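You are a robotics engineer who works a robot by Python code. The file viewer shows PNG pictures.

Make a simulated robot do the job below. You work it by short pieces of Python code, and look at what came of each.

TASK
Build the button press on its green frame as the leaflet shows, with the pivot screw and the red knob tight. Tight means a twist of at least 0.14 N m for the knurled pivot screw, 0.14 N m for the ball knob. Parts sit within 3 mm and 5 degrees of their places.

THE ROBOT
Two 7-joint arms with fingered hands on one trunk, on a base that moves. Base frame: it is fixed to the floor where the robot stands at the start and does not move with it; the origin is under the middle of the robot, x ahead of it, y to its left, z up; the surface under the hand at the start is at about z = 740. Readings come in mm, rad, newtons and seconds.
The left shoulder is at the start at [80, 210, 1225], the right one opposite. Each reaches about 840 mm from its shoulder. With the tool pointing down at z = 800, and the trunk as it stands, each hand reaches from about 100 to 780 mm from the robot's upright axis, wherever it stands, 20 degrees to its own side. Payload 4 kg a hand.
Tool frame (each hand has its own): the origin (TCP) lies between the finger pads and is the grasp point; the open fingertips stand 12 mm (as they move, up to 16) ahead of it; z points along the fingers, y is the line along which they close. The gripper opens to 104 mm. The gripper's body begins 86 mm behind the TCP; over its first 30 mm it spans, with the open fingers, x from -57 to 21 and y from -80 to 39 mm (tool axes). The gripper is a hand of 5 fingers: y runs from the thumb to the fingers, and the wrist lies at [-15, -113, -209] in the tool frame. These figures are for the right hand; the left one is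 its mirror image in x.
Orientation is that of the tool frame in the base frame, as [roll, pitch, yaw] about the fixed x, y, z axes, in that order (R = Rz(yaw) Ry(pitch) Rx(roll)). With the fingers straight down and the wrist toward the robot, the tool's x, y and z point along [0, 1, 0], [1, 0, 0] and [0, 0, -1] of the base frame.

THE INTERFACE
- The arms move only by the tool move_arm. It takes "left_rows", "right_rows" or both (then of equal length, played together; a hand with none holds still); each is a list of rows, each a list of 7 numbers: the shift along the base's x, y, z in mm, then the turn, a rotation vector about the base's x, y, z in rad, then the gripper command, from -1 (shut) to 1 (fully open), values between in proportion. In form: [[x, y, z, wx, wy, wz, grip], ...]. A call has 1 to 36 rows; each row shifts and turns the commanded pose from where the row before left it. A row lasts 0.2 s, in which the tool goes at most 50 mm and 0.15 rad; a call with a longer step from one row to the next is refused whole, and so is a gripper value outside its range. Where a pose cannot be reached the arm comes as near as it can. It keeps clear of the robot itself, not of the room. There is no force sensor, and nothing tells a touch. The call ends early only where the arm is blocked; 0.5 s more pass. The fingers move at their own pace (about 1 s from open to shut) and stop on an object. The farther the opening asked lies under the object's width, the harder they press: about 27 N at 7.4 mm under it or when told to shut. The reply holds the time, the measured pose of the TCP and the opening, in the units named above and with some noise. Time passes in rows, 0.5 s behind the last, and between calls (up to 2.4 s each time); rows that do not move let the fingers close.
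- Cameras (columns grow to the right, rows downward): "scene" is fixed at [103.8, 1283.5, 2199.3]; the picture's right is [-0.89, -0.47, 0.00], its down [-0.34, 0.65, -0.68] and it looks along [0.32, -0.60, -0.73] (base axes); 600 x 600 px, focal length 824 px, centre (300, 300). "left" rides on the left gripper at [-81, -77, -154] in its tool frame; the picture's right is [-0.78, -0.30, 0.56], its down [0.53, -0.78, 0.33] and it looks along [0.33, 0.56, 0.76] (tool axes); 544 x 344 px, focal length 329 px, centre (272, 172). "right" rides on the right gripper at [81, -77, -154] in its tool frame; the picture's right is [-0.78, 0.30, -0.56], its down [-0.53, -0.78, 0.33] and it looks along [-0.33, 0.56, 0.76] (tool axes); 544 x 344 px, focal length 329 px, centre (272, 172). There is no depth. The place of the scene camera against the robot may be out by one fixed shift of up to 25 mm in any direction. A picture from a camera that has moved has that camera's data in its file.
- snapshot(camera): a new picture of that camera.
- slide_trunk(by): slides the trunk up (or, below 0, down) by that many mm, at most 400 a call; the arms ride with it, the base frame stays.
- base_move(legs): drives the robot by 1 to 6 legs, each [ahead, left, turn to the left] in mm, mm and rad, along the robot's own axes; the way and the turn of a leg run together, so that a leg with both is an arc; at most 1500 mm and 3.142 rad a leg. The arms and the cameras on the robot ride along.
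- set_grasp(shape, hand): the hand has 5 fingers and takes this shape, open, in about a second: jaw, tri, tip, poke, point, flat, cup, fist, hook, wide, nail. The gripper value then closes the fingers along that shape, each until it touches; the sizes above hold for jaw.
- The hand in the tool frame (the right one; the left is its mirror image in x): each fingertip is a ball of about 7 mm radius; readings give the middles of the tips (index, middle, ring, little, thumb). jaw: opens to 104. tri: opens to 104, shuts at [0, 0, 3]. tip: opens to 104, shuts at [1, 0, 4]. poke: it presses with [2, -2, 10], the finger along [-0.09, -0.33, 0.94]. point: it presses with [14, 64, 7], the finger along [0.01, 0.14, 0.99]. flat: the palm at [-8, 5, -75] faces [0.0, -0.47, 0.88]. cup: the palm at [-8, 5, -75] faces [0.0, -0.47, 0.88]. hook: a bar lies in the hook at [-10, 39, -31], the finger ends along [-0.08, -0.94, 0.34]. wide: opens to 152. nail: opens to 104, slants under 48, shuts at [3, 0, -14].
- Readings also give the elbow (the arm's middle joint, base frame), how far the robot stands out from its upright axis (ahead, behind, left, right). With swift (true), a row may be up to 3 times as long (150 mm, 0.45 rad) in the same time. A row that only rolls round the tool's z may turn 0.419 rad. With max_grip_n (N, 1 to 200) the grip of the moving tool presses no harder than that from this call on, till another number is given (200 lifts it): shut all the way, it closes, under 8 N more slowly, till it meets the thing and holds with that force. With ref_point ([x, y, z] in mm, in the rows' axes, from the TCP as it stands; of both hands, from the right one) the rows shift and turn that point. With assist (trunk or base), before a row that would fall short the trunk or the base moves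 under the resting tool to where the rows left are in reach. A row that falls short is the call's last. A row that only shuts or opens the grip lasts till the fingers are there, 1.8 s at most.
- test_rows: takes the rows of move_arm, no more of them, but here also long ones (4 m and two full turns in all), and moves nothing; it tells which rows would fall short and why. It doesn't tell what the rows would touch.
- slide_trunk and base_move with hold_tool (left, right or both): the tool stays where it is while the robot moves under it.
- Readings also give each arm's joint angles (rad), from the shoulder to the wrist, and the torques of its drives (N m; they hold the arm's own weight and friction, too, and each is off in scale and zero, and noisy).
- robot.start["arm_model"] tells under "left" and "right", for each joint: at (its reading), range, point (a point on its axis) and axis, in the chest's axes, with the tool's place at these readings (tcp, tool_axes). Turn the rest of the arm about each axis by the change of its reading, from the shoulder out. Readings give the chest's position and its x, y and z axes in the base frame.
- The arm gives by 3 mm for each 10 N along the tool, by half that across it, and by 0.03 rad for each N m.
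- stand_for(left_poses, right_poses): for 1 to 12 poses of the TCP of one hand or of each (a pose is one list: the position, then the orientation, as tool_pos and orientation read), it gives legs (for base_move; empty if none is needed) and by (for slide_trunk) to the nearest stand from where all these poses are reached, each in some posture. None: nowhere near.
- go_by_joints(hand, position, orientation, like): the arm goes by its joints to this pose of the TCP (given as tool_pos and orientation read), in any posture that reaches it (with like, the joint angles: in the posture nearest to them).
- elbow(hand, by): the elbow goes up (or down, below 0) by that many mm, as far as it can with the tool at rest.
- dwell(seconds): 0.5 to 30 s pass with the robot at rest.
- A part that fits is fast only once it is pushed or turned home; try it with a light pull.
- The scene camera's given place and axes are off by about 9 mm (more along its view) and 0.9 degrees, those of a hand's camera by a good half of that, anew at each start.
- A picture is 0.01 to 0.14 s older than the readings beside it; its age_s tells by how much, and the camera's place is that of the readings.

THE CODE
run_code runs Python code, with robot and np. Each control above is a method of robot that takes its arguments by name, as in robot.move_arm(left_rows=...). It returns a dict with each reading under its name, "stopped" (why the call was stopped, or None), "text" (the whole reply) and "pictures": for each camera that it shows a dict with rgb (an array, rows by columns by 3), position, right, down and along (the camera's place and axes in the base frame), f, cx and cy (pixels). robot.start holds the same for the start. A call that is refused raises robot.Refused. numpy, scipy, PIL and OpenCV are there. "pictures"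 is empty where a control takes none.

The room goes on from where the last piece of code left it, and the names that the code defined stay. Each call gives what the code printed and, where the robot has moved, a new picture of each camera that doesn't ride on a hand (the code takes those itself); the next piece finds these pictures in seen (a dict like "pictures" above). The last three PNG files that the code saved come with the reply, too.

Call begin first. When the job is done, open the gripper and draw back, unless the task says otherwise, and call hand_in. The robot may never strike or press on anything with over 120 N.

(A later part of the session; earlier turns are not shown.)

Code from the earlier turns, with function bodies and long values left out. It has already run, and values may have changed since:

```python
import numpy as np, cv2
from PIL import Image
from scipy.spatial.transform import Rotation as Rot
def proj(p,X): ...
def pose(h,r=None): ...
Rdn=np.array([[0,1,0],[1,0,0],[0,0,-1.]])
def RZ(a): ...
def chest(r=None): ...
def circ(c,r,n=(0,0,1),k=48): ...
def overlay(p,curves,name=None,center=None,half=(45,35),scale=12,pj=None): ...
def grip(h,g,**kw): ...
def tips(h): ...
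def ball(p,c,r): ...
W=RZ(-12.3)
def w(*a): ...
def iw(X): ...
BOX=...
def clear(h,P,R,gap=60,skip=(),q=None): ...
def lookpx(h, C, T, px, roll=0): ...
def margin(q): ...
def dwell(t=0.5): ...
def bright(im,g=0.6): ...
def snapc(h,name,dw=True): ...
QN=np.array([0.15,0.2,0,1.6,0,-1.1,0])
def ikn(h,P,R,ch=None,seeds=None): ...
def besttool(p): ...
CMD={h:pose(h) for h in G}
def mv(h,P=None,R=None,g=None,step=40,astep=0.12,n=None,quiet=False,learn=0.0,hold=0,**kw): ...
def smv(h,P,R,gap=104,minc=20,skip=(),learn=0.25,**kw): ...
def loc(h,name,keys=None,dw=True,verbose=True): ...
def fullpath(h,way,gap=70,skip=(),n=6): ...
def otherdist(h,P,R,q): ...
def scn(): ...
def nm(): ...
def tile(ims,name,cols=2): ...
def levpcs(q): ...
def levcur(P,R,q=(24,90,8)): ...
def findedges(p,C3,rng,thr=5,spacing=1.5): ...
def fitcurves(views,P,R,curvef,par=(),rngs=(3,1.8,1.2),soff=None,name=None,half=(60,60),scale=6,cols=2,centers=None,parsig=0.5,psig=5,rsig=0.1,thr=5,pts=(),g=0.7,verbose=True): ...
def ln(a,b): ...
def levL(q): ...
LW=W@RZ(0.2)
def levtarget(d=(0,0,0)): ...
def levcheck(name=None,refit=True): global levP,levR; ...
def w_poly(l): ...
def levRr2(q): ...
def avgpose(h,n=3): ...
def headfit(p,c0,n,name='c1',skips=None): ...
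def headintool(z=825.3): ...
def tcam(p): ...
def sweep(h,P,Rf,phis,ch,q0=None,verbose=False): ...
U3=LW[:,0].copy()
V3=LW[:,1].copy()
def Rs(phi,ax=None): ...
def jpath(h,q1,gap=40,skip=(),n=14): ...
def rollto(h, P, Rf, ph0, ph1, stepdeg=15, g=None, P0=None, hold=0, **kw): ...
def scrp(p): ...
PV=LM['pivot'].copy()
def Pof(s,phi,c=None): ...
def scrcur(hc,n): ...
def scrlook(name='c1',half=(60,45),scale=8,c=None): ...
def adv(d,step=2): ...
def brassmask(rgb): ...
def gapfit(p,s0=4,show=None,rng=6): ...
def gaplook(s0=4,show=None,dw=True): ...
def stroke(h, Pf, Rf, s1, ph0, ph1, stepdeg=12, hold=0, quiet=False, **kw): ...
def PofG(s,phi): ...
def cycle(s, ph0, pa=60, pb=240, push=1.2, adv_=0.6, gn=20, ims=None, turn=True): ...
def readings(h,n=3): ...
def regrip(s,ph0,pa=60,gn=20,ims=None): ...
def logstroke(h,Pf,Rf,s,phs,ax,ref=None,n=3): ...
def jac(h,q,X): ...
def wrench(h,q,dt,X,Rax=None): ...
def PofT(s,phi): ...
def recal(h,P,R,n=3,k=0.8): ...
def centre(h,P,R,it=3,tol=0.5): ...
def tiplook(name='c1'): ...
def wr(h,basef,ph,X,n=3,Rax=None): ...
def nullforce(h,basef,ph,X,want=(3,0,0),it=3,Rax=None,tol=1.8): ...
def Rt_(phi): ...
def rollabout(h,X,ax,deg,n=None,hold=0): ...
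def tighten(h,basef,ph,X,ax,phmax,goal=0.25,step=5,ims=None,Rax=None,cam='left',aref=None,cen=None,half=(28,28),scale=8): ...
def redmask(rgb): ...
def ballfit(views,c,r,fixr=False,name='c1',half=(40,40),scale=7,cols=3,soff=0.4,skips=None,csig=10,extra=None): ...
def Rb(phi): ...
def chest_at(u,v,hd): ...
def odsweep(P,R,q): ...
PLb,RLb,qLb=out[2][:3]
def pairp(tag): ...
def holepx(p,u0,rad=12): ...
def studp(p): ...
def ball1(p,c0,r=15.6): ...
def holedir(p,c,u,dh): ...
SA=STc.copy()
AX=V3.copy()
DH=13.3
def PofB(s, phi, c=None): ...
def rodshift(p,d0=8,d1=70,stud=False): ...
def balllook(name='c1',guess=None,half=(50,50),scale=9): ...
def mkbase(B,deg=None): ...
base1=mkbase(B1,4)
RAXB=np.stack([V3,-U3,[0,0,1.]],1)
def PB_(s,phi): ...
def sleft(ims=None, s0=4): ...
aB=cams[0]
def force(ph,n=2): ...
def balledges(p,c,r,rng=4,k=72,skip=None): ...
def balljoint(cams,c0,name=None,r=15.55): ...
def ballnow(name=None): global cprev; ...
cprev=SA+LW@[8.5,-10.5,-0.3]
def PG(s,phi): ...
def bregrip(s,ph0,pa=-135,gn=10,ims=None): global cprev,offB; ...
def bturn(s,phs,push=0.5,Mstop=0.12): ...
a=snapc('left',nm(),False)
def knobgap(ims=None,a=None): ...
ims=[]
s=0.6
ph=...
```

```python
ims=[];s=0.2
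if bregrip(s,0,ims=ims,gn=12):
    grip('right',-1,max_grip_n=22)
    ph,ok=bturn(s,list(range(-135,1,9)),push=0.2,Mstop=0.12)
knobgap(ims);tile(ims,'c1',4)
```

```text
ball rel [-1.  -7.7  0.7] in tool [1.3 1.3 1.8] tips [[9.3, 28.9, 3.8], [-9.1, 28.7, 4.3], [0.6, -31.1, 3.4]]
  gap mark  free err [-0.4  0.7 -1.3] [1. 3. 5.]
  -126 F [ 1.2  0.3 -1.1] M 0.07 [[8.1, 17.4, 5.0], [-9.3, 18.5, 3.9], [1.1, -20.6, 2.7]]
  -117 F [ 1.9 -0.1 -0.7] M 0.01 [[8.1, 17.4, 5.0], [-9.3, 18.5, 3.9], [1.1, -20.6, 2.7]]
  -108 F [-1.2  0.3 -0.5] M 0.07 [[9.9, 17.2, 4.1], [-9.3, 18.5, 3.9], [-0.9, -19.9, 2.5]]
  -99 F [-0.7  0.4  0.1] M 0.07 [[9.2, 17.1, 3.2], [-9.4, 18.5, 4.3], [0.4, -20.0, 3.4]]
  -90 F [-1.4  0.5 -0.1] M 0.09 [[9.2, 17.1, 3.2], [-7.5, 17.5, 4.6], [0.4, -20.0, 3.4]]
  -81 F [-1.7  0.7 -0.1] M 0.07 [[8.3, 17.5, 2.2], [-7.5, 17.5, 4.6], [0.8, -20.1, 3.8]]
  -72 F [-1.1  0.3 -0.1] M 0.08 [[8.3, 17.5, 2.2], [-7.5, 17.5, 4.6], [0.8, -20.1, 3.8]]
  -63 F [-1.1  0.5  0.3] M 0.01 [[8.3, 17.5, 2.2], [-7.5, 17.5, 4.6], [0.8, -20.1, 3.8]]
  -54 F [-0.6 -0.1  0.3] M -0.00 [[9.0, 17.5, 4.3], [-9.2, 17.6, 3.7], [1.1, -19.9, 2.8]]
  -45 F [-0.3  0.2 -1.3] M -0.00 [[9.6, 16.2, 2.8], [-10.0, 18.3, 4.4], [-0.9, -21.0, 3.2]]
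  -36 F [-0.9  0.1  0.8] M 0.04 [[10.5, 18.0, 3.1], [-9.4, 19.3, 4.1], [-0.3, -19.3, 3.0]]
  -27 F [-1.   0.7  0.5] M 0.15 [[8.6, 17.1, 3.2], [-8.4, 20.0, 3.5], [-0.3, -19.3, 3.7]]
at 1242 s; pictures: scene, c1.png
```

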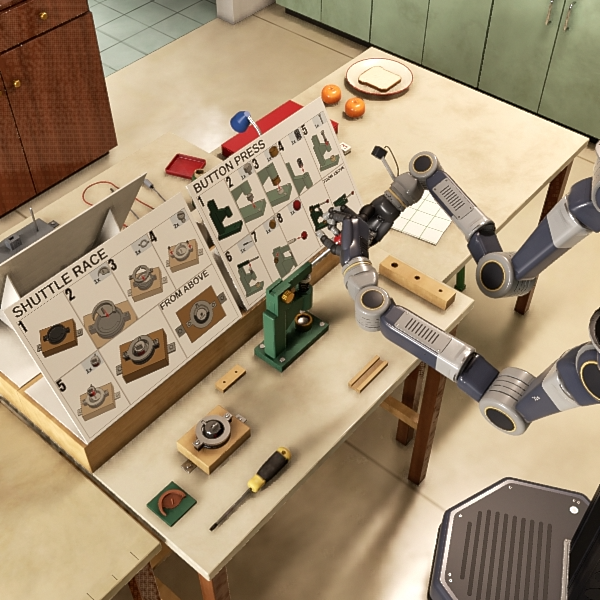

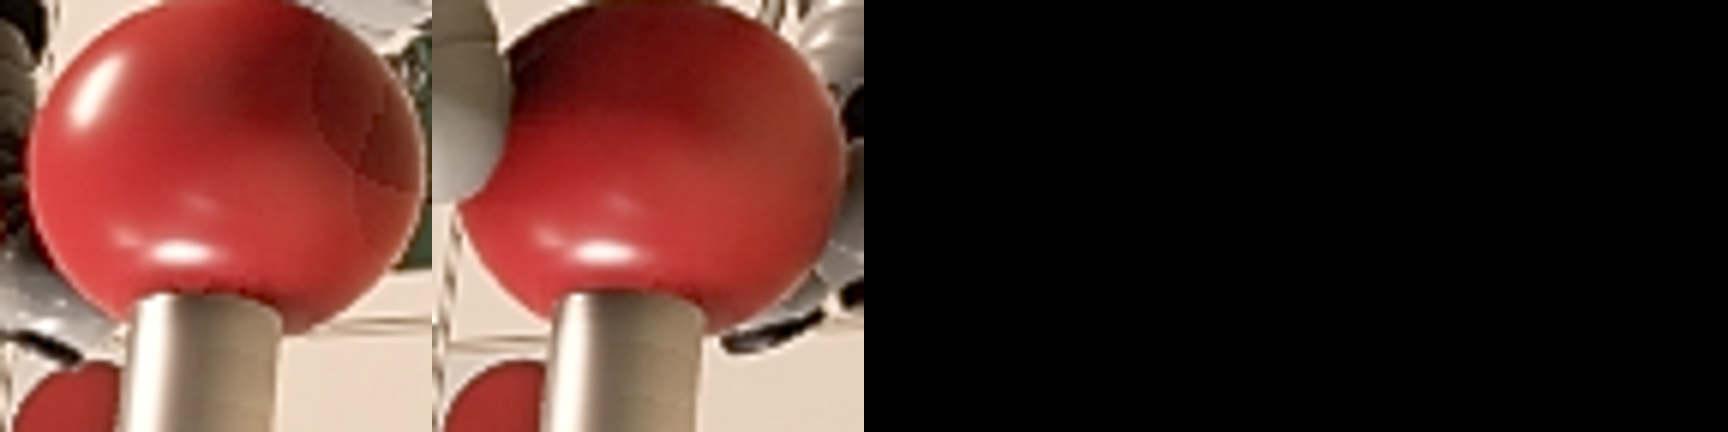

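```python
XK=SA+AX*(6.6-DH)+[0,0,0.8]
grip('right',-1,max_grip_n=27)
d=wr('right',base1,ph,XK,4,RAXB);print(ph,d['w'].round(3))
for i in range(8):
    rollabout('right',XK,V3,3);ph+=3;d=wr('right',base1,ph,XK,4,RAXB);t=tips('right')[[0,1,4]]
    print(ph,'F',d['w'][:3].round(1),'M %.3f'%d['w'][3],'roll lag %.1f'%(V3@Rot.from_matrix(d['R']@CMD['right'][1].T).as_rotvec()*1000),t.round(1).tolist())
    if d['w'][3]>0.27 or abs(t[2,0])>3.5:break
c,ct=ballnow('c1')
```

```text
-27 [-1.43   0.058  1.548  0.11  -0.003 -0.017]
-24 F [-1.3 -0.4  2.1] M 0.215 roll lag -7.1 [[10.0, 16.9, 2.7], [-7.9, 17.9, 4.2], [1.0, -18.7, 3.0]]
-21 F [-1.5 -0.2  2.3] M 0.191 roll lag -7.5 [[10.0, 16.9, 2.7], [-7.9, 17.9, 4.2], [1.0, -18.7, 3.0]]
-18 F [-0.8 -0.7  1.9] M 0.216 roll lag -4.6 [[10.0, 16.9, 2.7], [-8.3, 19.2, 3.7], [2.3, -19.5, 2.7]]
-15 F [-1.  -0.6  0.5] M 0.251 roll lag -10.7 [[10.0, 16.9, 2.7], [-8.3, 19.2, 3.7], [2.3, -19.5, 2.7]]
-12 F [0.6 0.3 0.7] M 0.339 roll lag -11.6 [[9.8, 16.5, 4.1], [-7.0, 18.7, 3.7], [0.5, -19.4, 3.3]]
  ball rel [ 0.1 -7.5  1.9] in tool [1.  0.1 3.2] tips [[9.8, 16.5, 4.1], [-7.0, 18.7, 3.7], [0.5, -19.4, 3.3]]
at 1258 s; pictures: scene, c1.png
```

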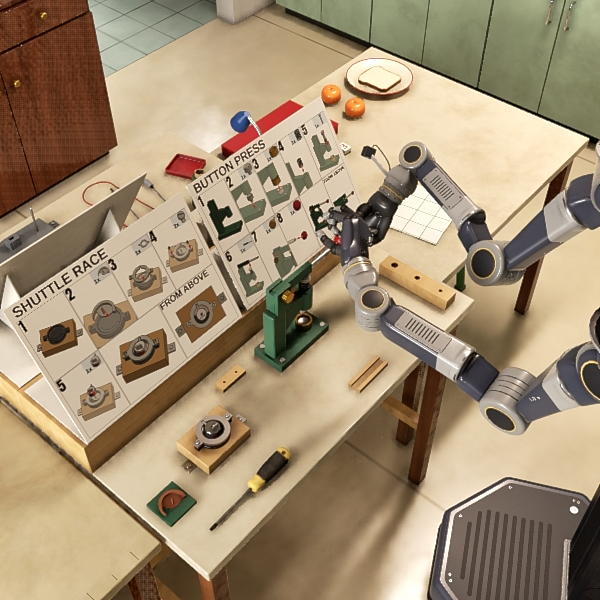

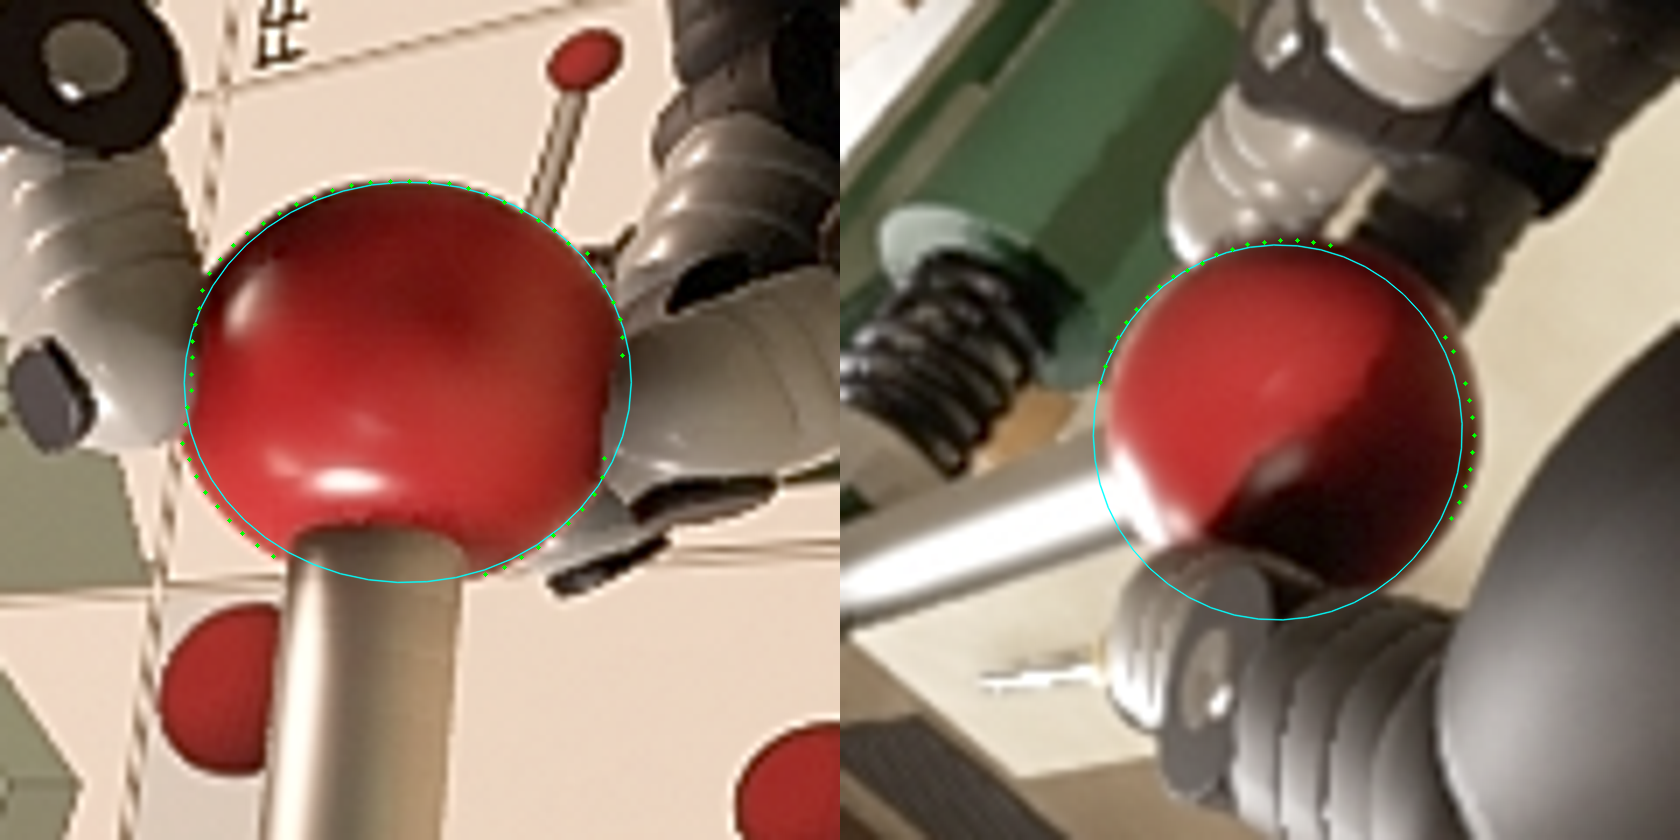

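```python
d1=wr('right',base1,ph,XK,4,RAXB);print('held',d1['w'].round(3))
mv('right',CMD['right'][0]-[0,0,0.8],None,quiet=True)
mv('right',None,None,g=-0.5,n=1,hold=2,quiet=True);grip('right',-0.1)
d2=wr('right',base1,ph,XK,4,RAXB);print('open',d2['w'].round(3),'roll lag %.1f'%(V3@Rot.from_matrix(d2['R']@CMD['right'][1].T).as_rotvec()*1000))
c,ct=ballnow('c1');print(iw(c))
mv('right',CMD['right'][0]-V3*50,None,step=12)
a,b=pairp(nm());c,cr=balljoint((a,b),cprev,'c2');print(iw(c),iw(cr))
```

```text
held [ 0.546 -0.1    1.281  0.357  0.001 -0.024]
open [-0.118 -0.049 -0.202 -0.018  0.008 -0.024] roll lag 0.4
  ball rel [-1.5 -7.3  1.3] in tool [-1.5  1.1  1.5] tips [[9.6, 30.1, 3.6], [-8.4, 30.3, 3.4], [0.3, -31.3, 3.1]]
[613.448 224.715 972.37 ]
right [614.4 173.7 973. ] err [-0.8  1.3  1.5] [-1.  0.  2.] gap 45.2 q [ 0.2   0.71  0.78  1.14  0.46 -1.88  1.21]
[612.925 224.165 971.297] [612.925 224.165 971.302]
at 1269 s; pictures: scene, c1.png, c2.png
```

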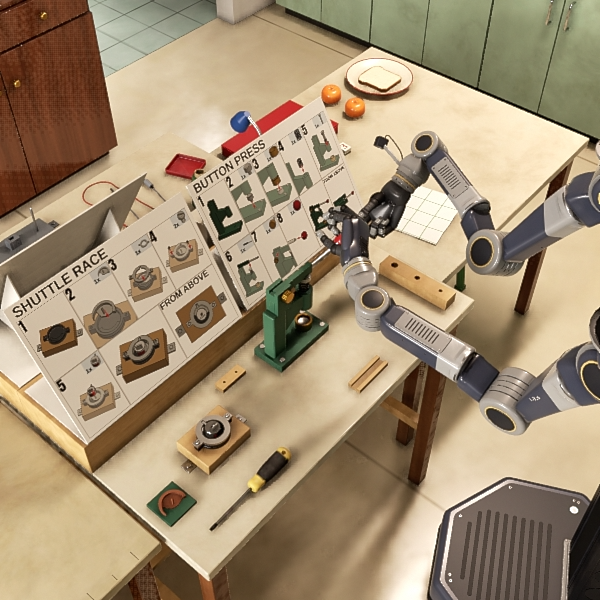

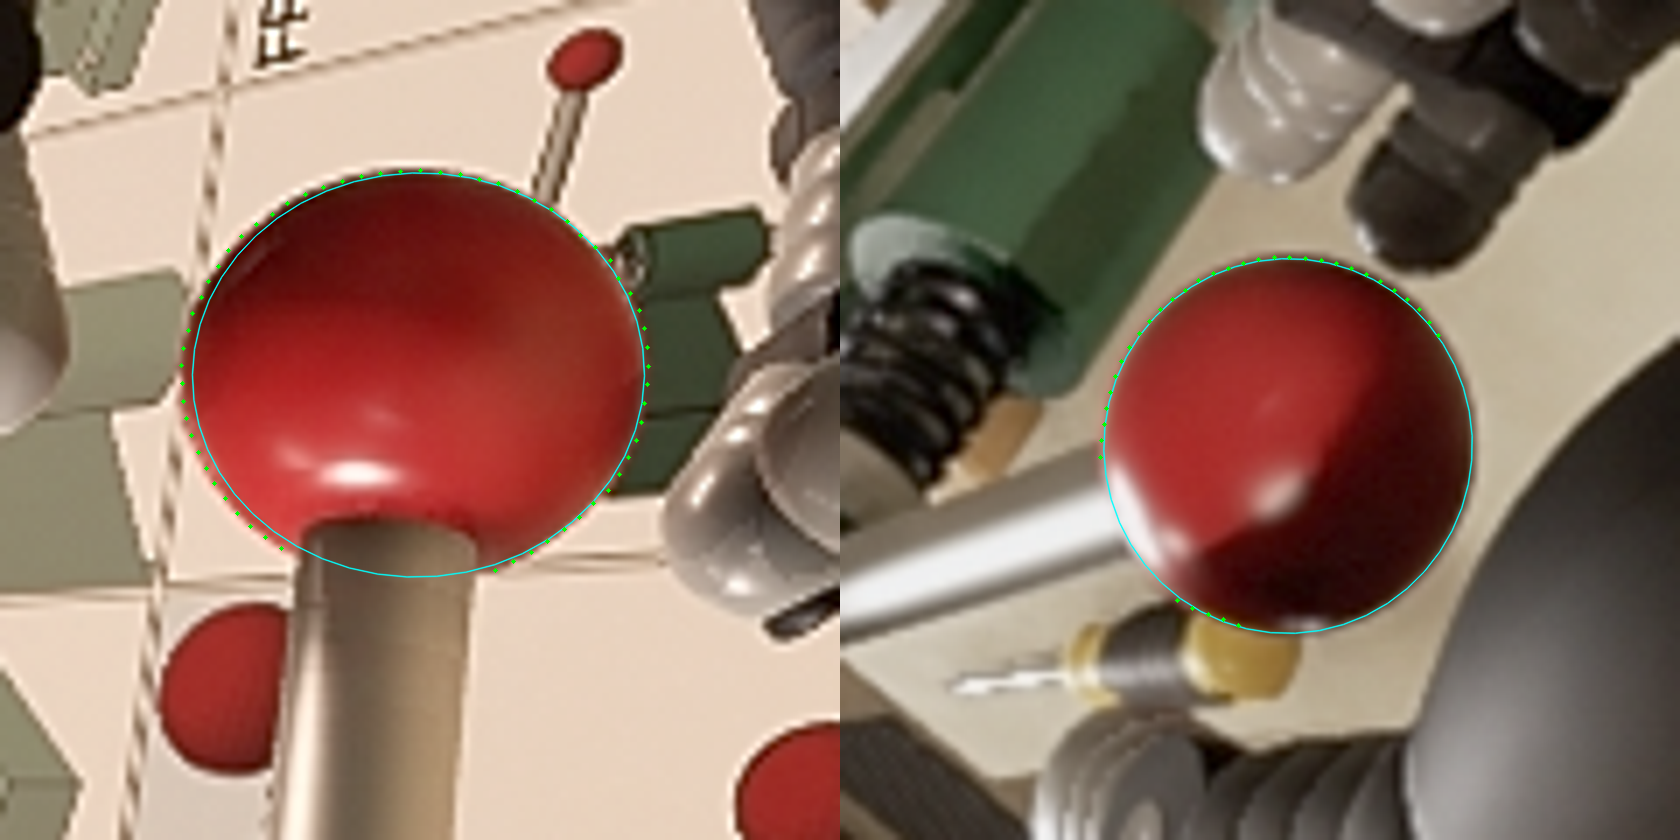

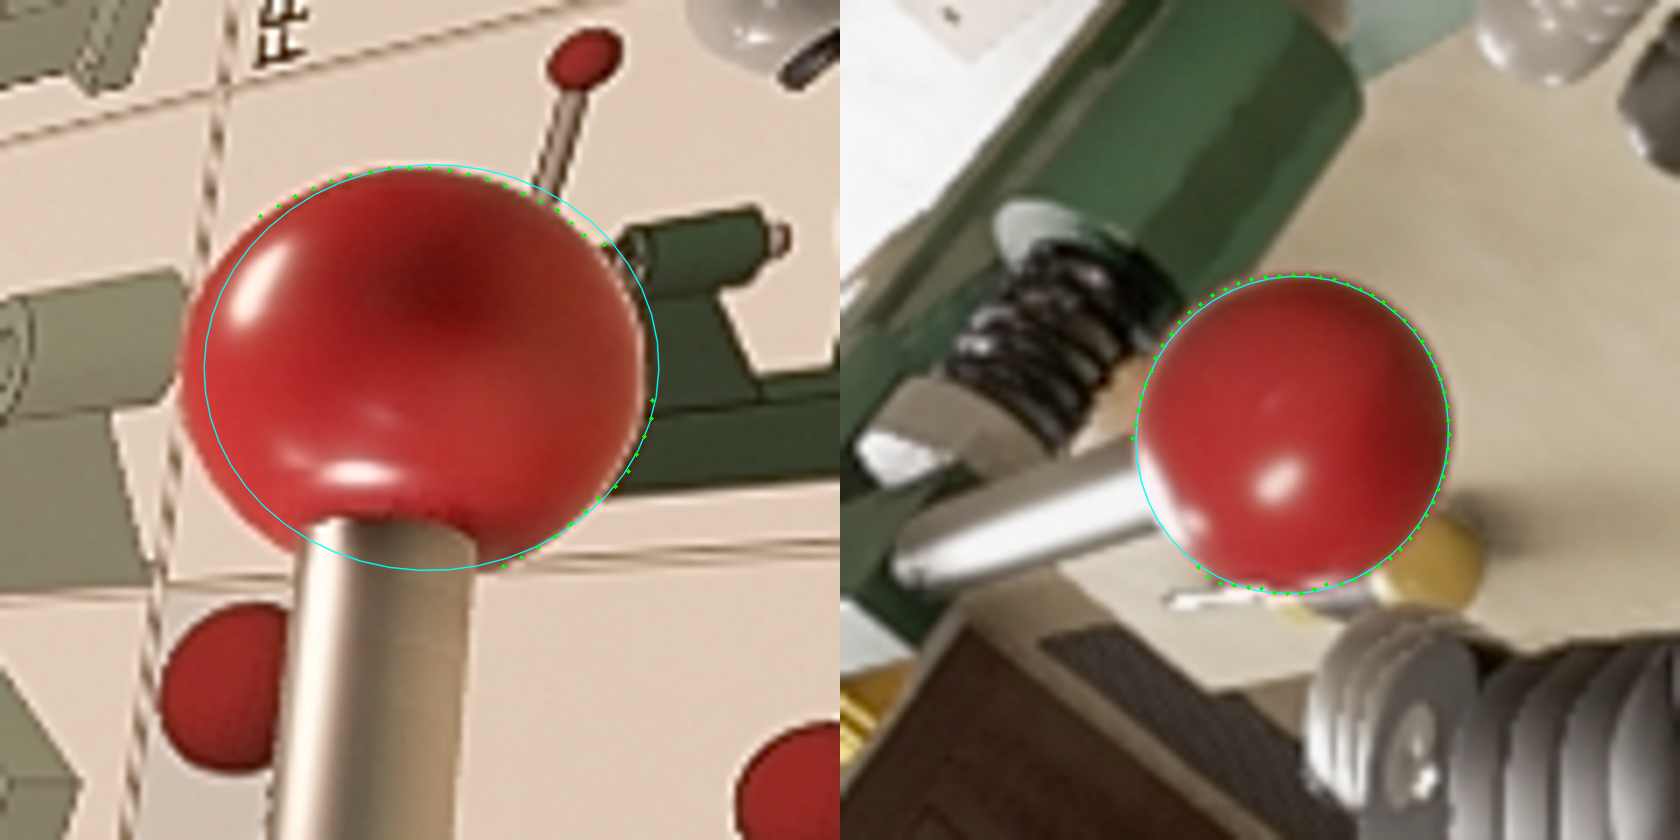

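```python
BOX['knob']=([597,208,956],[631,241,988])
CMD['left']=pose('left');CMD['right']=pose('right')
smv('left',CMD['left'][0]+w(-20,10,50),RLb,gap=20)
smv('left',w(470,520,1100),RLb,gap=20)
way=[(w(520,130,1040),Rb(-12)),(w(500,170,1100),W@RZ(25)@Rdn)]
c,od=fullpath('right',way,gap=46,n=10)
if c>25 and od>40:smv('right',*way[0],gap=46) and smv('right',*way[1],gap=46,astep=0.1)
def topviews(h,C,T,N=250,minc=28,gap=46):
    rng=np.random.default_rng(2);out=[]
    for i in range(N):
        roll=rng.uniform(-3.1,3.1);px=(rng.uniform(90,190),rng.uniform(110,230));px=px if h=='right' else (544-px[0],px[1])
        P,R=lookpx(h,C,T,px,roll)
        if clear(h,P,R,gap)[0]<minc:continue
        q,e1,e2=ikn(h,P,R,seeds=[QN])
        if e1>1 or e2>0.01 or margin(q)<0.2:continue
        c=clear(h,P,R,gap,q=q);od=otherdist(h,P,R,q)
        if c[0]>minc and od>40:out.append((P,R,q,roll,c,od,px))
    out.sort(key=lambda v:-min(margin(v[2]),0.6)-v[4][0]/200)
    for i,v in enumerate(out[:5]):print(i,round(v[3],2),iw(v[0]).round(),v[2].round(2),v[4],round(v[5]),np.round(v[6]))
    return out
o1=topviews('right',w(615,300,1200),w(615,335,972));print()
o2=topviews('right',w(615,190,1150),w(615,330,972));print()
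o3=topviews('left',w(598.5,500,1160),w(598.5,424,972),gap=20)
```

```text
left [ 593.   290.6 1105.8] err [ 2.4 -2.2 -0.5] [-1. -2. -0.] gap 18.9 q [-0.64  0.56  0.24  1.27  1.39 -0.62 -2.31]
left [ 471.9  520.5 1102.3] err [1.9 0.5 2.3] [-1. -3. -1.] gap 18.9 q [-0.14  0.4   0.41  1.5   1.51 -1.28 -2.23]
fullpath (28.5, 'knob') other 254 margin 0.03 [ 0.91  0.93 -0.85  2.05  0.71 -1.87  0.46]
right [ 522.9  130.4 1041.6] err [2.9 0.4 1.6] [-3.  1. -1.] gap 45.2 q [ 0.76  0.45  0.05  1.61  1.03 -2.01  1.61]
right [ 501.3  168.7 1099.5] err [ 1.3 -1.3 -0.5] [1. 2. 3.] gap 45.2 q [ 1.09  1.12 -1.07  2.06  0.9  -1.69  0.62]
0 0.26 [ 693.  289. 1021.] [ 0.14  1.2   0.01  0.65  0.29 -1.47 -0.44] (42.4, 'leaf') 209 [100. 207.]
1 0.29 [ 677.  305. 1014.] [ 0.15  1.19  0.02  0.62  0.39 -1.49 -0.41] (38.7, 'lever') 208 [144. 229.]
2 0.17 [ 692.  271. 1023.] [ 0.13  1.25  0.    0.58  0.2  -1.52 -0.5 ] (43.2, 'leaf') 210 [ 97. 160.]
3 0.13 [ 694.  291. 1021.] [ 0.13  1.26  0.01  0.53  0.29 -1.47 -0.56] (41.0, 'leaf') 210 [106. 192.]
4 0.14 [ 689.  312. 1019.] [ 0.14  1.26  0.02  0.51  0.4  -1.44 -0.58] (42.4, 'leaf') 209 [122. 230.]

0 0.14 [689. 290. 999.] [ 0.32  1.04  0.1   0.6   0.91 -1.37 -0.84] (29.3, 'leaf') 282 [122. 230.]
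1 -1.67 [ 664.  364. 1074.] [ 0.14  1.2   0.03  0.68  0.83 -1.67 -2.25] (72.0, 'cheek') 144 [ 97. 130.]
2 -1.18 [ 691.  335. 1042.] [ 0.19  1.3   0.05  0.41  0.76 -1.55 -1.93] (64.3, 'lever') 186 [128. 141.]
3 -1.24 [ 663.  357. 1060.] [ 0.18  1.32  0.07  0.35  0.9  -1.64 -2.03] (68.9, 'cheek') 156 [ 96. 201.]
4 -0.88 [ 713.  315. 1035.] [ 0.23  1.28  0.07  0.4   0.78 -1.44 -1.69] (55.3, 'leaf') 225 [ 99. 128.]

0 -1.98 [551. 502. 971.] [-0.18  1.17 -0.06  0.54  0.21 -1.5   0.77] (56.7, 'cheek') 256 [434. 222.]
1 -1.89 [550. 511. 971.] [-0.17  1.22 -0.05  0.45  0.2  -1.48  0.65] (63.3, 'cheek') 257 [447. 210.]
2 -1.94 [515. 499. 984.] [-0.18  1.28 -0.04  0.39  0.19 -1.67  0.7 ] (77.9, 'cheek') 252 [448. 143.]
3 -2.03 [528. 493. 978.] [-0.18  1.19 -0.06  0.53  0.21 -1.63  0.83] (64.6, 'cheek') 252 [436. 182.]
4 -1.95 [542. 487. 974.] [-0.18  1.2  -0.05  0.48  0.28 -1.54  0.74] (48.6, 'cheek') 257 [408. 190.]
at 1278 s; pictures: scene
```

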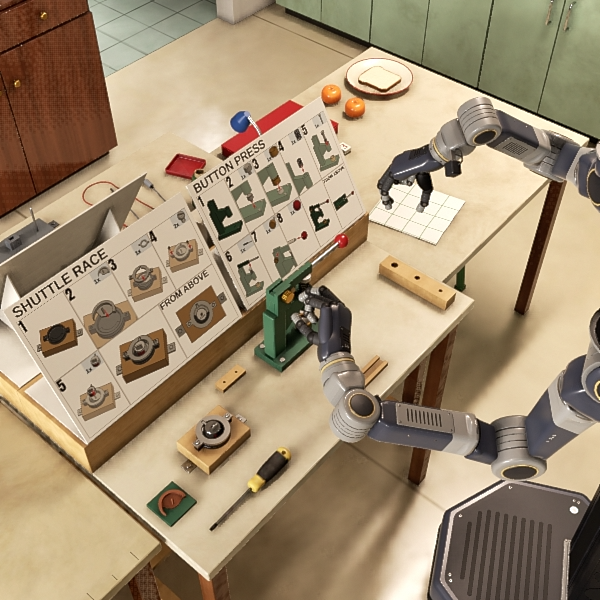

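```python
P,R,q=o2[1][:3]
way=[(P+w(-60,-30,50),R),(P,R)]
c,od=fullpath('right',way,gap=46,n=10)
if c>35 and od>40:
    if smv('right',*way[0],gap=46,astep=0.1) and smv('right',*way[1],gap=46):
        t1=snapc('right',nm())
        smv('right',P+w(-18.5,60,0),R,gap=46);t2=snapc('right',nm())
        print(iw(t1['position']),iw(t2['position']))
        lo=w(614.63,438.8,0)
        def L(du,dv,z):return lo+U3*du+V3*dv+[0,0,z]
        cur=[np.array([L(-6,0,983.8),L(-6,-110,983.8),L(6,-110,983.8),L(6,0,983.8)]),np.array([L(-15.8,8.8,987.8),L(-15.8,-32.4,987.8),L(-7,-32.4,987.8),L(-7,0,987.8)]),np.array([L(15.4,8.8,987.8),L(15.4,-32.4,987.8),L(7,-32.4,987.8),L(7,0,987.8)]),ball(t1,L(0,-214.5,972),15.6)]
        im=overlay(dict(t1,rgb=bright(t1['rgb'],0.7)),cur,center=(272,172),half=(272,172),scale=3);Image.fromarray(im).save('c1.png')
        tile([overlay(dict(p,rgb=bright(p['rgb'],0.6)),[],center=proj(p,PV+U3*8),half=(42,42),scale=10) for p in (t1,t2)],'c2')
```

```text
fullpath (72.0, 'cheek') other 129 margin 0.44 [ 0.42  1.33 -0.94  0.68  1.71 -1.38 -2.16]
right [ 603.6  334.  1125.1] err [-0.2  0.2  1. ] [ 1. -1. -1.] gap 45.2 q [ 0.64  1.31 -0.98  1.14  1.73 -1.41 -1.88]
right [ 663.9  363.2 1072.2] err [ 0.1 -0.6 -1.9] [ 4. -0.  2.] gap 45.2 q [ 0.45  1.33 -0.98  0.71  1.74 -1.37 -2.16]
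right [ 646.   421.1 1074. ] err [ 0.7 -2.7 -0.1] [ 2.  1. -2.] gap 45.2 q [ 0.32  1.34 -0.97  0.68  1.7  -1.3  -2.09]
[ 614.607  188.311 1148.09 ] [ 597.842  247.833 1148.78 ]
at 1287 s; pictures: scene, c1.png, c2.png
```

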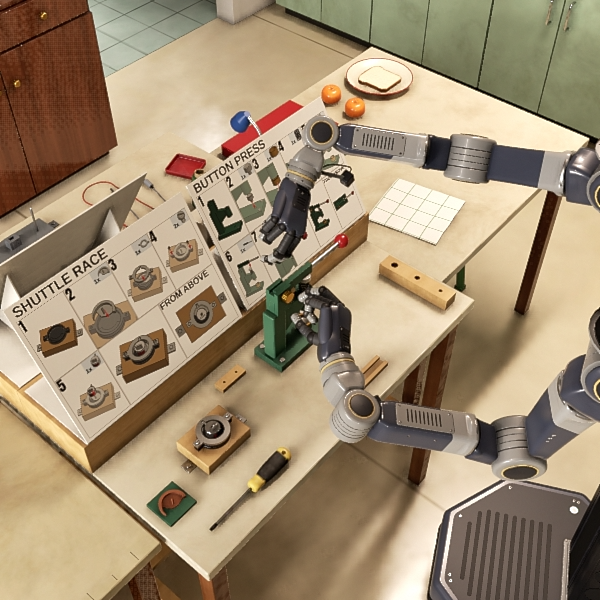

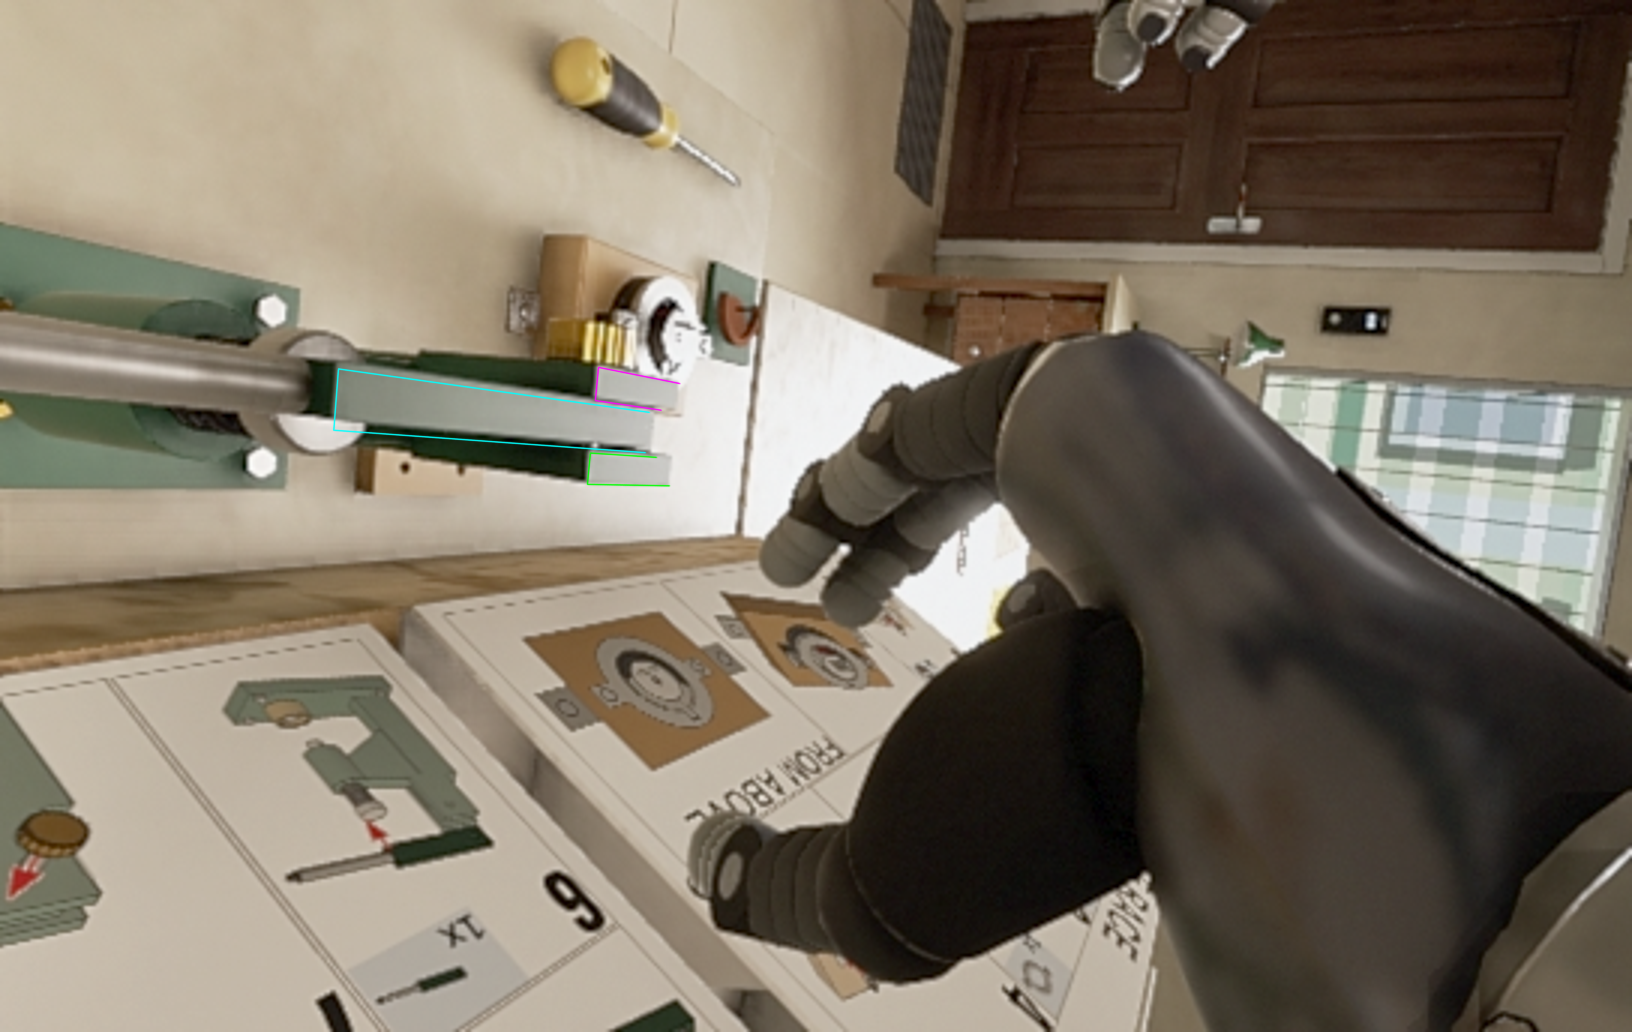

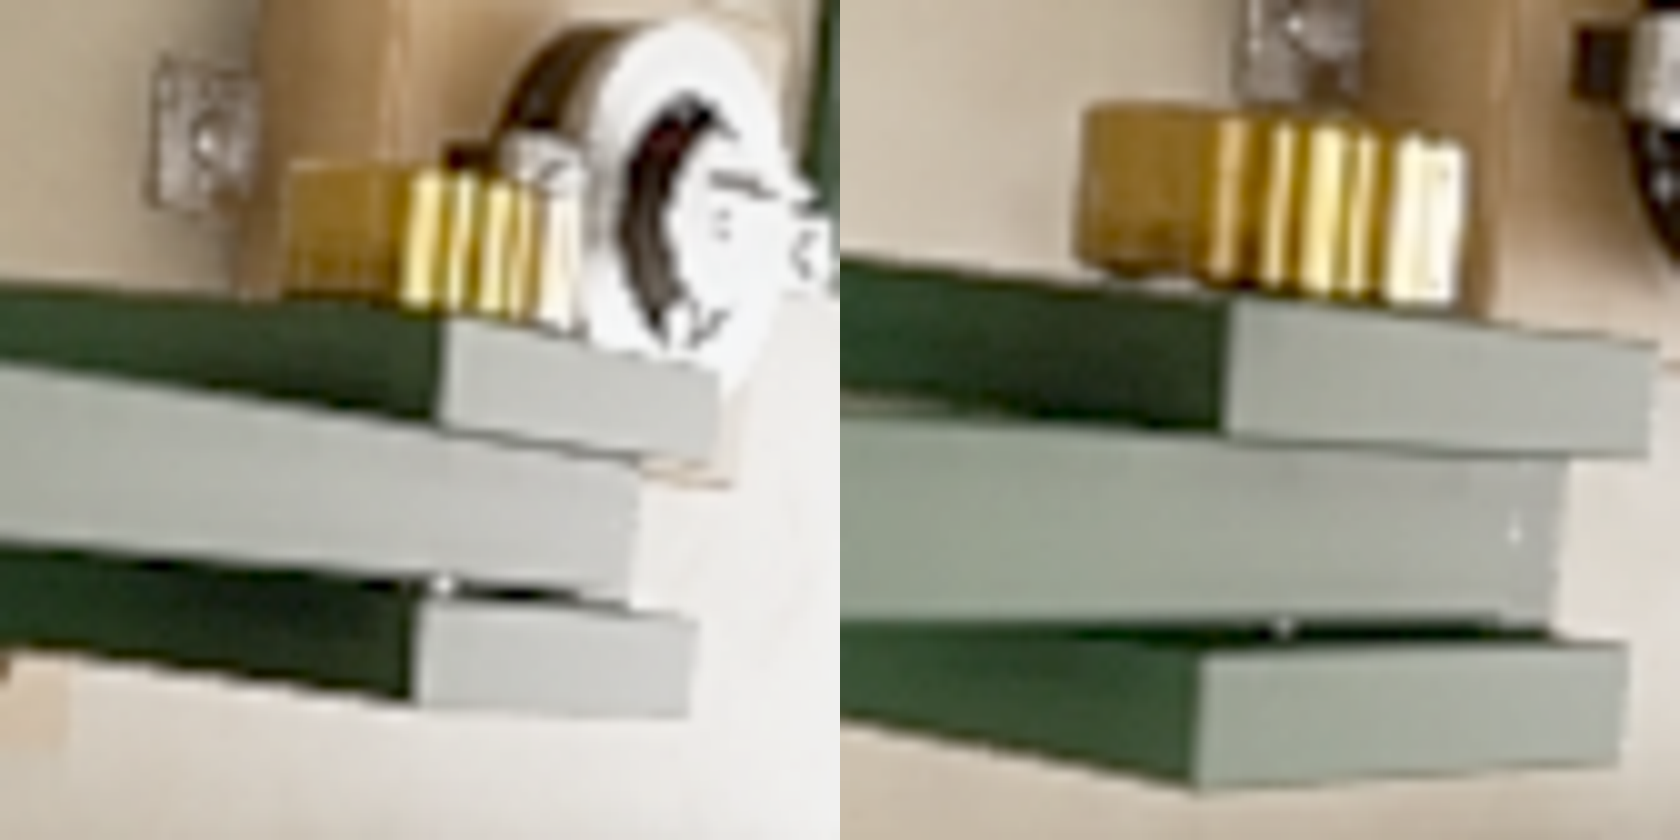

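```python
P,R,q=o2[1][:3]
smv('right',P,R,gap=46)
way=[(P+w(0,-75,10),R)]
c,od=fullpath('right',way,gap=46)
if c>35 and smv('right',*way[0],gap=46):
    t3=loc('right',nm())
    print(iw(t3['position']))
    axl=np.array([L(0,-110,972),L(0,-200,972)])
    cur=[np.array([L(-6,0,983.8),L(-6,-110,983.8),L(6,-110,983.8),L(6,0,983.8)]),np.array([L(-15.8,8.8,987.8),L(-15.8,-32.4,987.8),L(-7,-32.4,987.8),L(-7,0,987.8)]),np.array([L(15.4,8.8,987.8),L(15.4,-32.4,987.8),L(7,-32.4,987.8),L(7,0,987.8)]),ball(t3,L(0,-214.5,972),15.6),circ(w(615,347.1,959.5),14)]
    im=overlay(dict(t3,rgb=bright(t3['rgb'],0.7)),cur,center=(150,120),half=(150,80),scale=6);Image.fromarray(im).save('c1.png')
    c1_,E=ball1(t3,L(0,-214.5,972),15.55);o=t3['position'];c1_=o+(c1_-o)*(972-o[2])/(c1_[2]-o[2]);print('ball vs slot line',(LW.T@(c1_-L(0,-214.5,972))).round(2))
```

```text
right [ 664.1  364.1 1075.9] err [0.3 0.4 1.8] [ 5. -1.  1.] gap 45.2 q [ 0.44  1.33 -0.96  0.7   1.73 -1.37 -2.16]
fullpath (76.9, 'lever') other 154 margin 0.54 [ 0.62  1.3  -0.95  0.82  1.74 -1.47 -2.18]
right [ 665.6  289.1 1083.2] err [ 1.8  0.4 -0.9] [ 5. -1.  1.] gap 45.2 q [ 0.62  1.31 -0.96  0.82  1.76 -1.47 -2.18]
loc {'BR': 0.62, 'w1': 0.1, 'w2': 0.14} [ 0.3  0.2  0.4  0.5 -0.4 -1.3]
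[ 616.161  114.869 1160.562]
ball vs slot line [-2.11  1.03  0.  ]
at 1289 s; pictures: scene, c1.png
```

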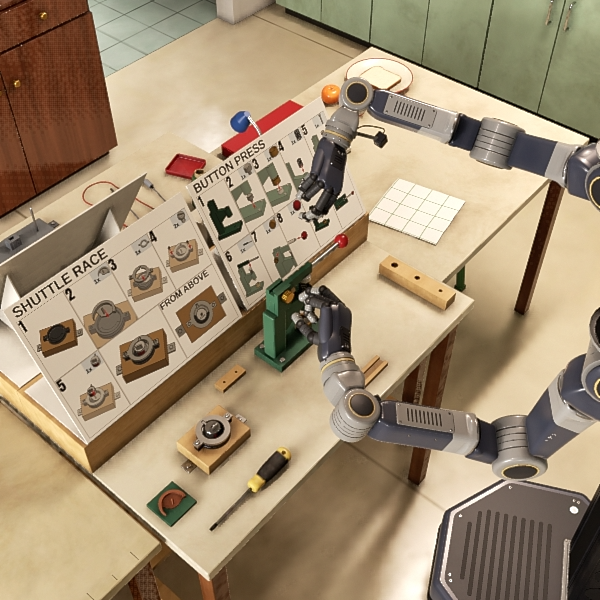

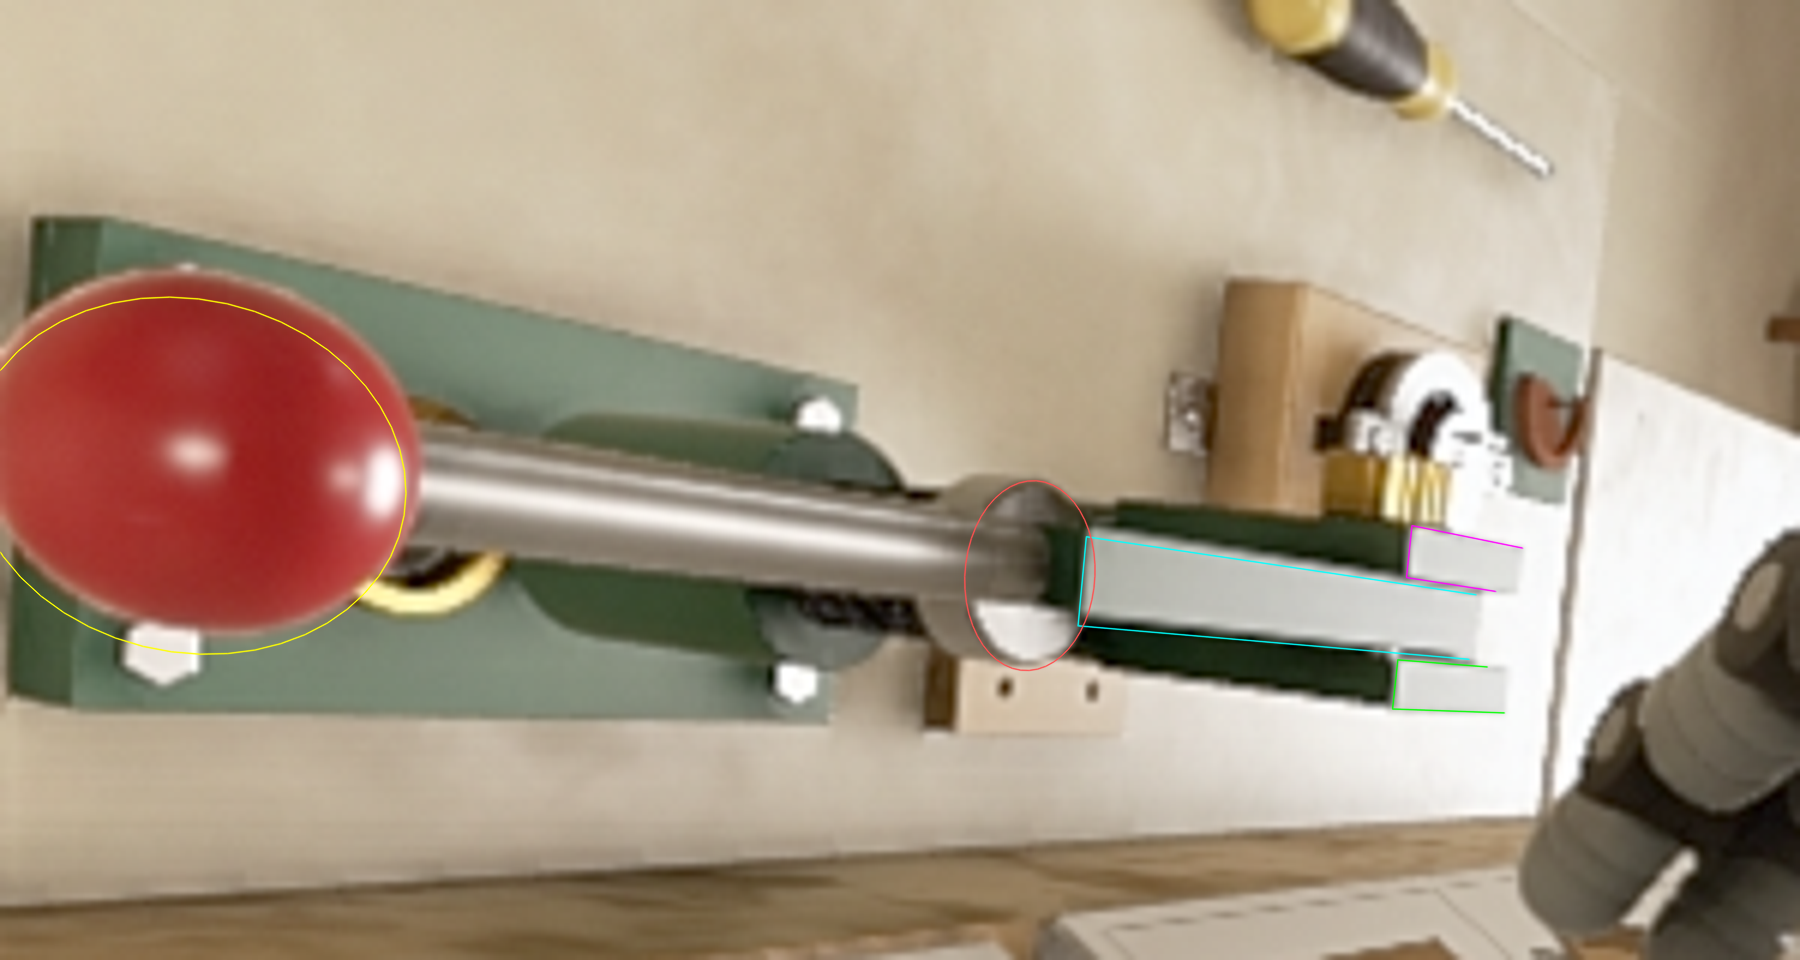

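```python
KN=L(0,-213.7,972)-U3*0.3
R0=W@RZ(0)@Rdn
Pg=KN-R0@np.array([0,1.0,3.6])
way=[(w(600,230,1110),R0),(Pg+[0,0,45],R0)]
c,od=fullpath('right',way,gap=46,n=10)
if c>12 and od>40 and smv('right',*way[0],gap=46,astep=0.1) and smv('right',*way[1],gap=46,minc=12):
    def knoblook(name='c1'):
        p=loc('right',nm());c,E=ball1(p,KN,15.55);o=p['position'];c=o+(c-o)*(972-o[2])/(c[2]-o[2]);Pt,Rt=besttool(p)
        print('ball vs place',(LW.T@(c-KN)).round(2),'in tool',(Rt.T@(c-Pt)).round(1))
        overlay(dict(p,rgb=bright(p['rgb'],0.75)),[ball(p,c,15.55),ball(p,KN,15.55)],name=name,half=(60,50),scale=8);return LW.T@(c-KN),Rt.T@(c-Pt)
    e,ct=knoblook()
```

```text
fullpath (24.8, 'knob') other 160 margin 0.20 [ 0.68  1.01 -1.08  1.54  0.4  -1.59  0.91]
right [ 599.8  230.7 1111. ] err [-0.2  0.7  1. ] [3. 7. 1.] gap 45.2 q [ 0.66  1.23 -1.01  1.6   0.59 -1.79  0.96]
right [ 611.1  224.9 1018.8] err [-2.9 -0.3 -1.8] [1. 8. 2.] gap 45.2 q [ 0.73  1.06 -1.16  1.57  0.47 -1.58  0.97]
loc {'FR': 0.26, 'BR': 0.15} [ 0.6  0.6 -0.   0.4 -0.4 -0. ]
ball vs place [-2.03  0.2   0.  ] in tool [-0.4  2.3 47.2]
at 1296 s; pictures: scene, c1.png
```

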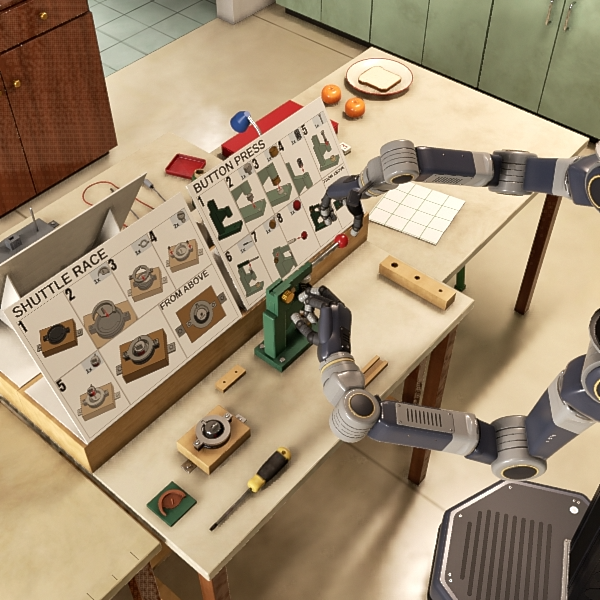

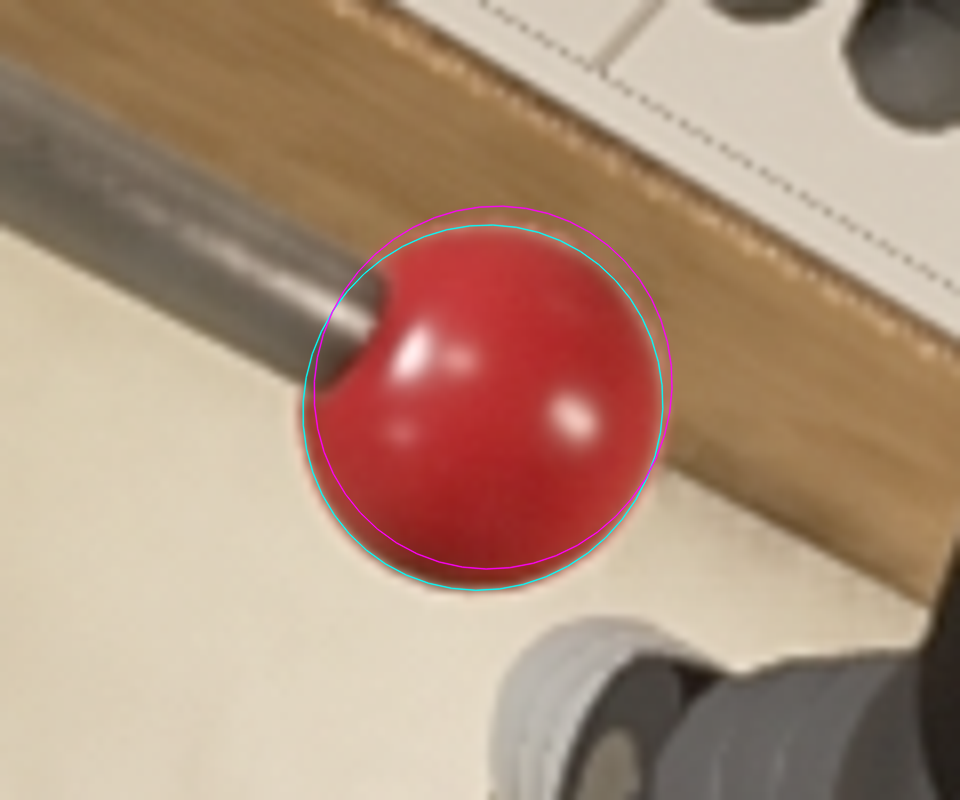

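```python
want=np.array([0,1.0,3.6])
mv('right',CMD['right'][0]+R0@((ct-want)*[1,1,0.6]),None,step=8,hold=1,quiet=True);e,ct=knoblook()
mv('right',CMD['right'][0]+R0@((ct-want)*[0.8,0.8,1]),None,step=5,hold=1,quiet=True);e,ct=knoblook()
if np.abs(ct-want).max()>1.0:
    mv('right',CMD['right'][0]+R0@((ct-want)*0.8),None,step=5,hold=1,quiet=True);e,ct=knoblook()
if np.abs(ct-want).max()<2.0:
    grip('right',-1,max_grip_n=3);dwell(0.5);e,ct=knoblook()
    for i in range(4):
        if abs(e[0])<0.6:break
        mv('right',CMD['right'][0]-U3*e[0]*0.9,None,hold=1,quiet=True);e,ct=knoblook()
    grip('right',-0.1);dwell(0.5);e,ct=knoblook()
```

```text
loc {'FR': 0.23, 'BR': 0.15} [ 0.4  1.3 -0.1  0.8 -0.2  0.1]
ball vs place [-2.08  0.13  0.  ] in tool [ 0.8 -0.5 21.8]
loc {'FR': 0.26, 'BR': 0.13} [ 0.8  1.2 -0.1  0.7 -0.5  0.1]
ball vs place [-1.95  0.54  0.  ] in tool [1.3 0.6 4.4]
loc {'FR': 0.18, 'BR': 0.18} [-0.5  0.6 -0.2  0.4  0.4 -0.1]
ball vs place [-1.97  0.6   0.  ] in tool [0.3 1.5 3.7]
loc {'FR': 0.24, 'BR': 0.18} [ 0.1  1.5 -0.2  0.9  0.   0.1]
ball vs place [-1.55  0.18  0.  ] in tool [-0.5  1.3  4.5]
loc {'FR': 0.2, 'BR': 0.27} [ 0.2  1.  -0.3  0.6 -0.   0.2]
ball vs place [-0.25  0.43  0.  ] in tool [-0.3  0.9  4. ]
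loc {'FR': 0.19, 'BR': 0.24} [ 0.2  0.9 -0.3  0.5 -0.   0.1]
ball vs place [-0.96  0.54  0.  ] in tool [-0.1  0.2  4.1]
at 1307 s; pictures: scene, c1.png
```

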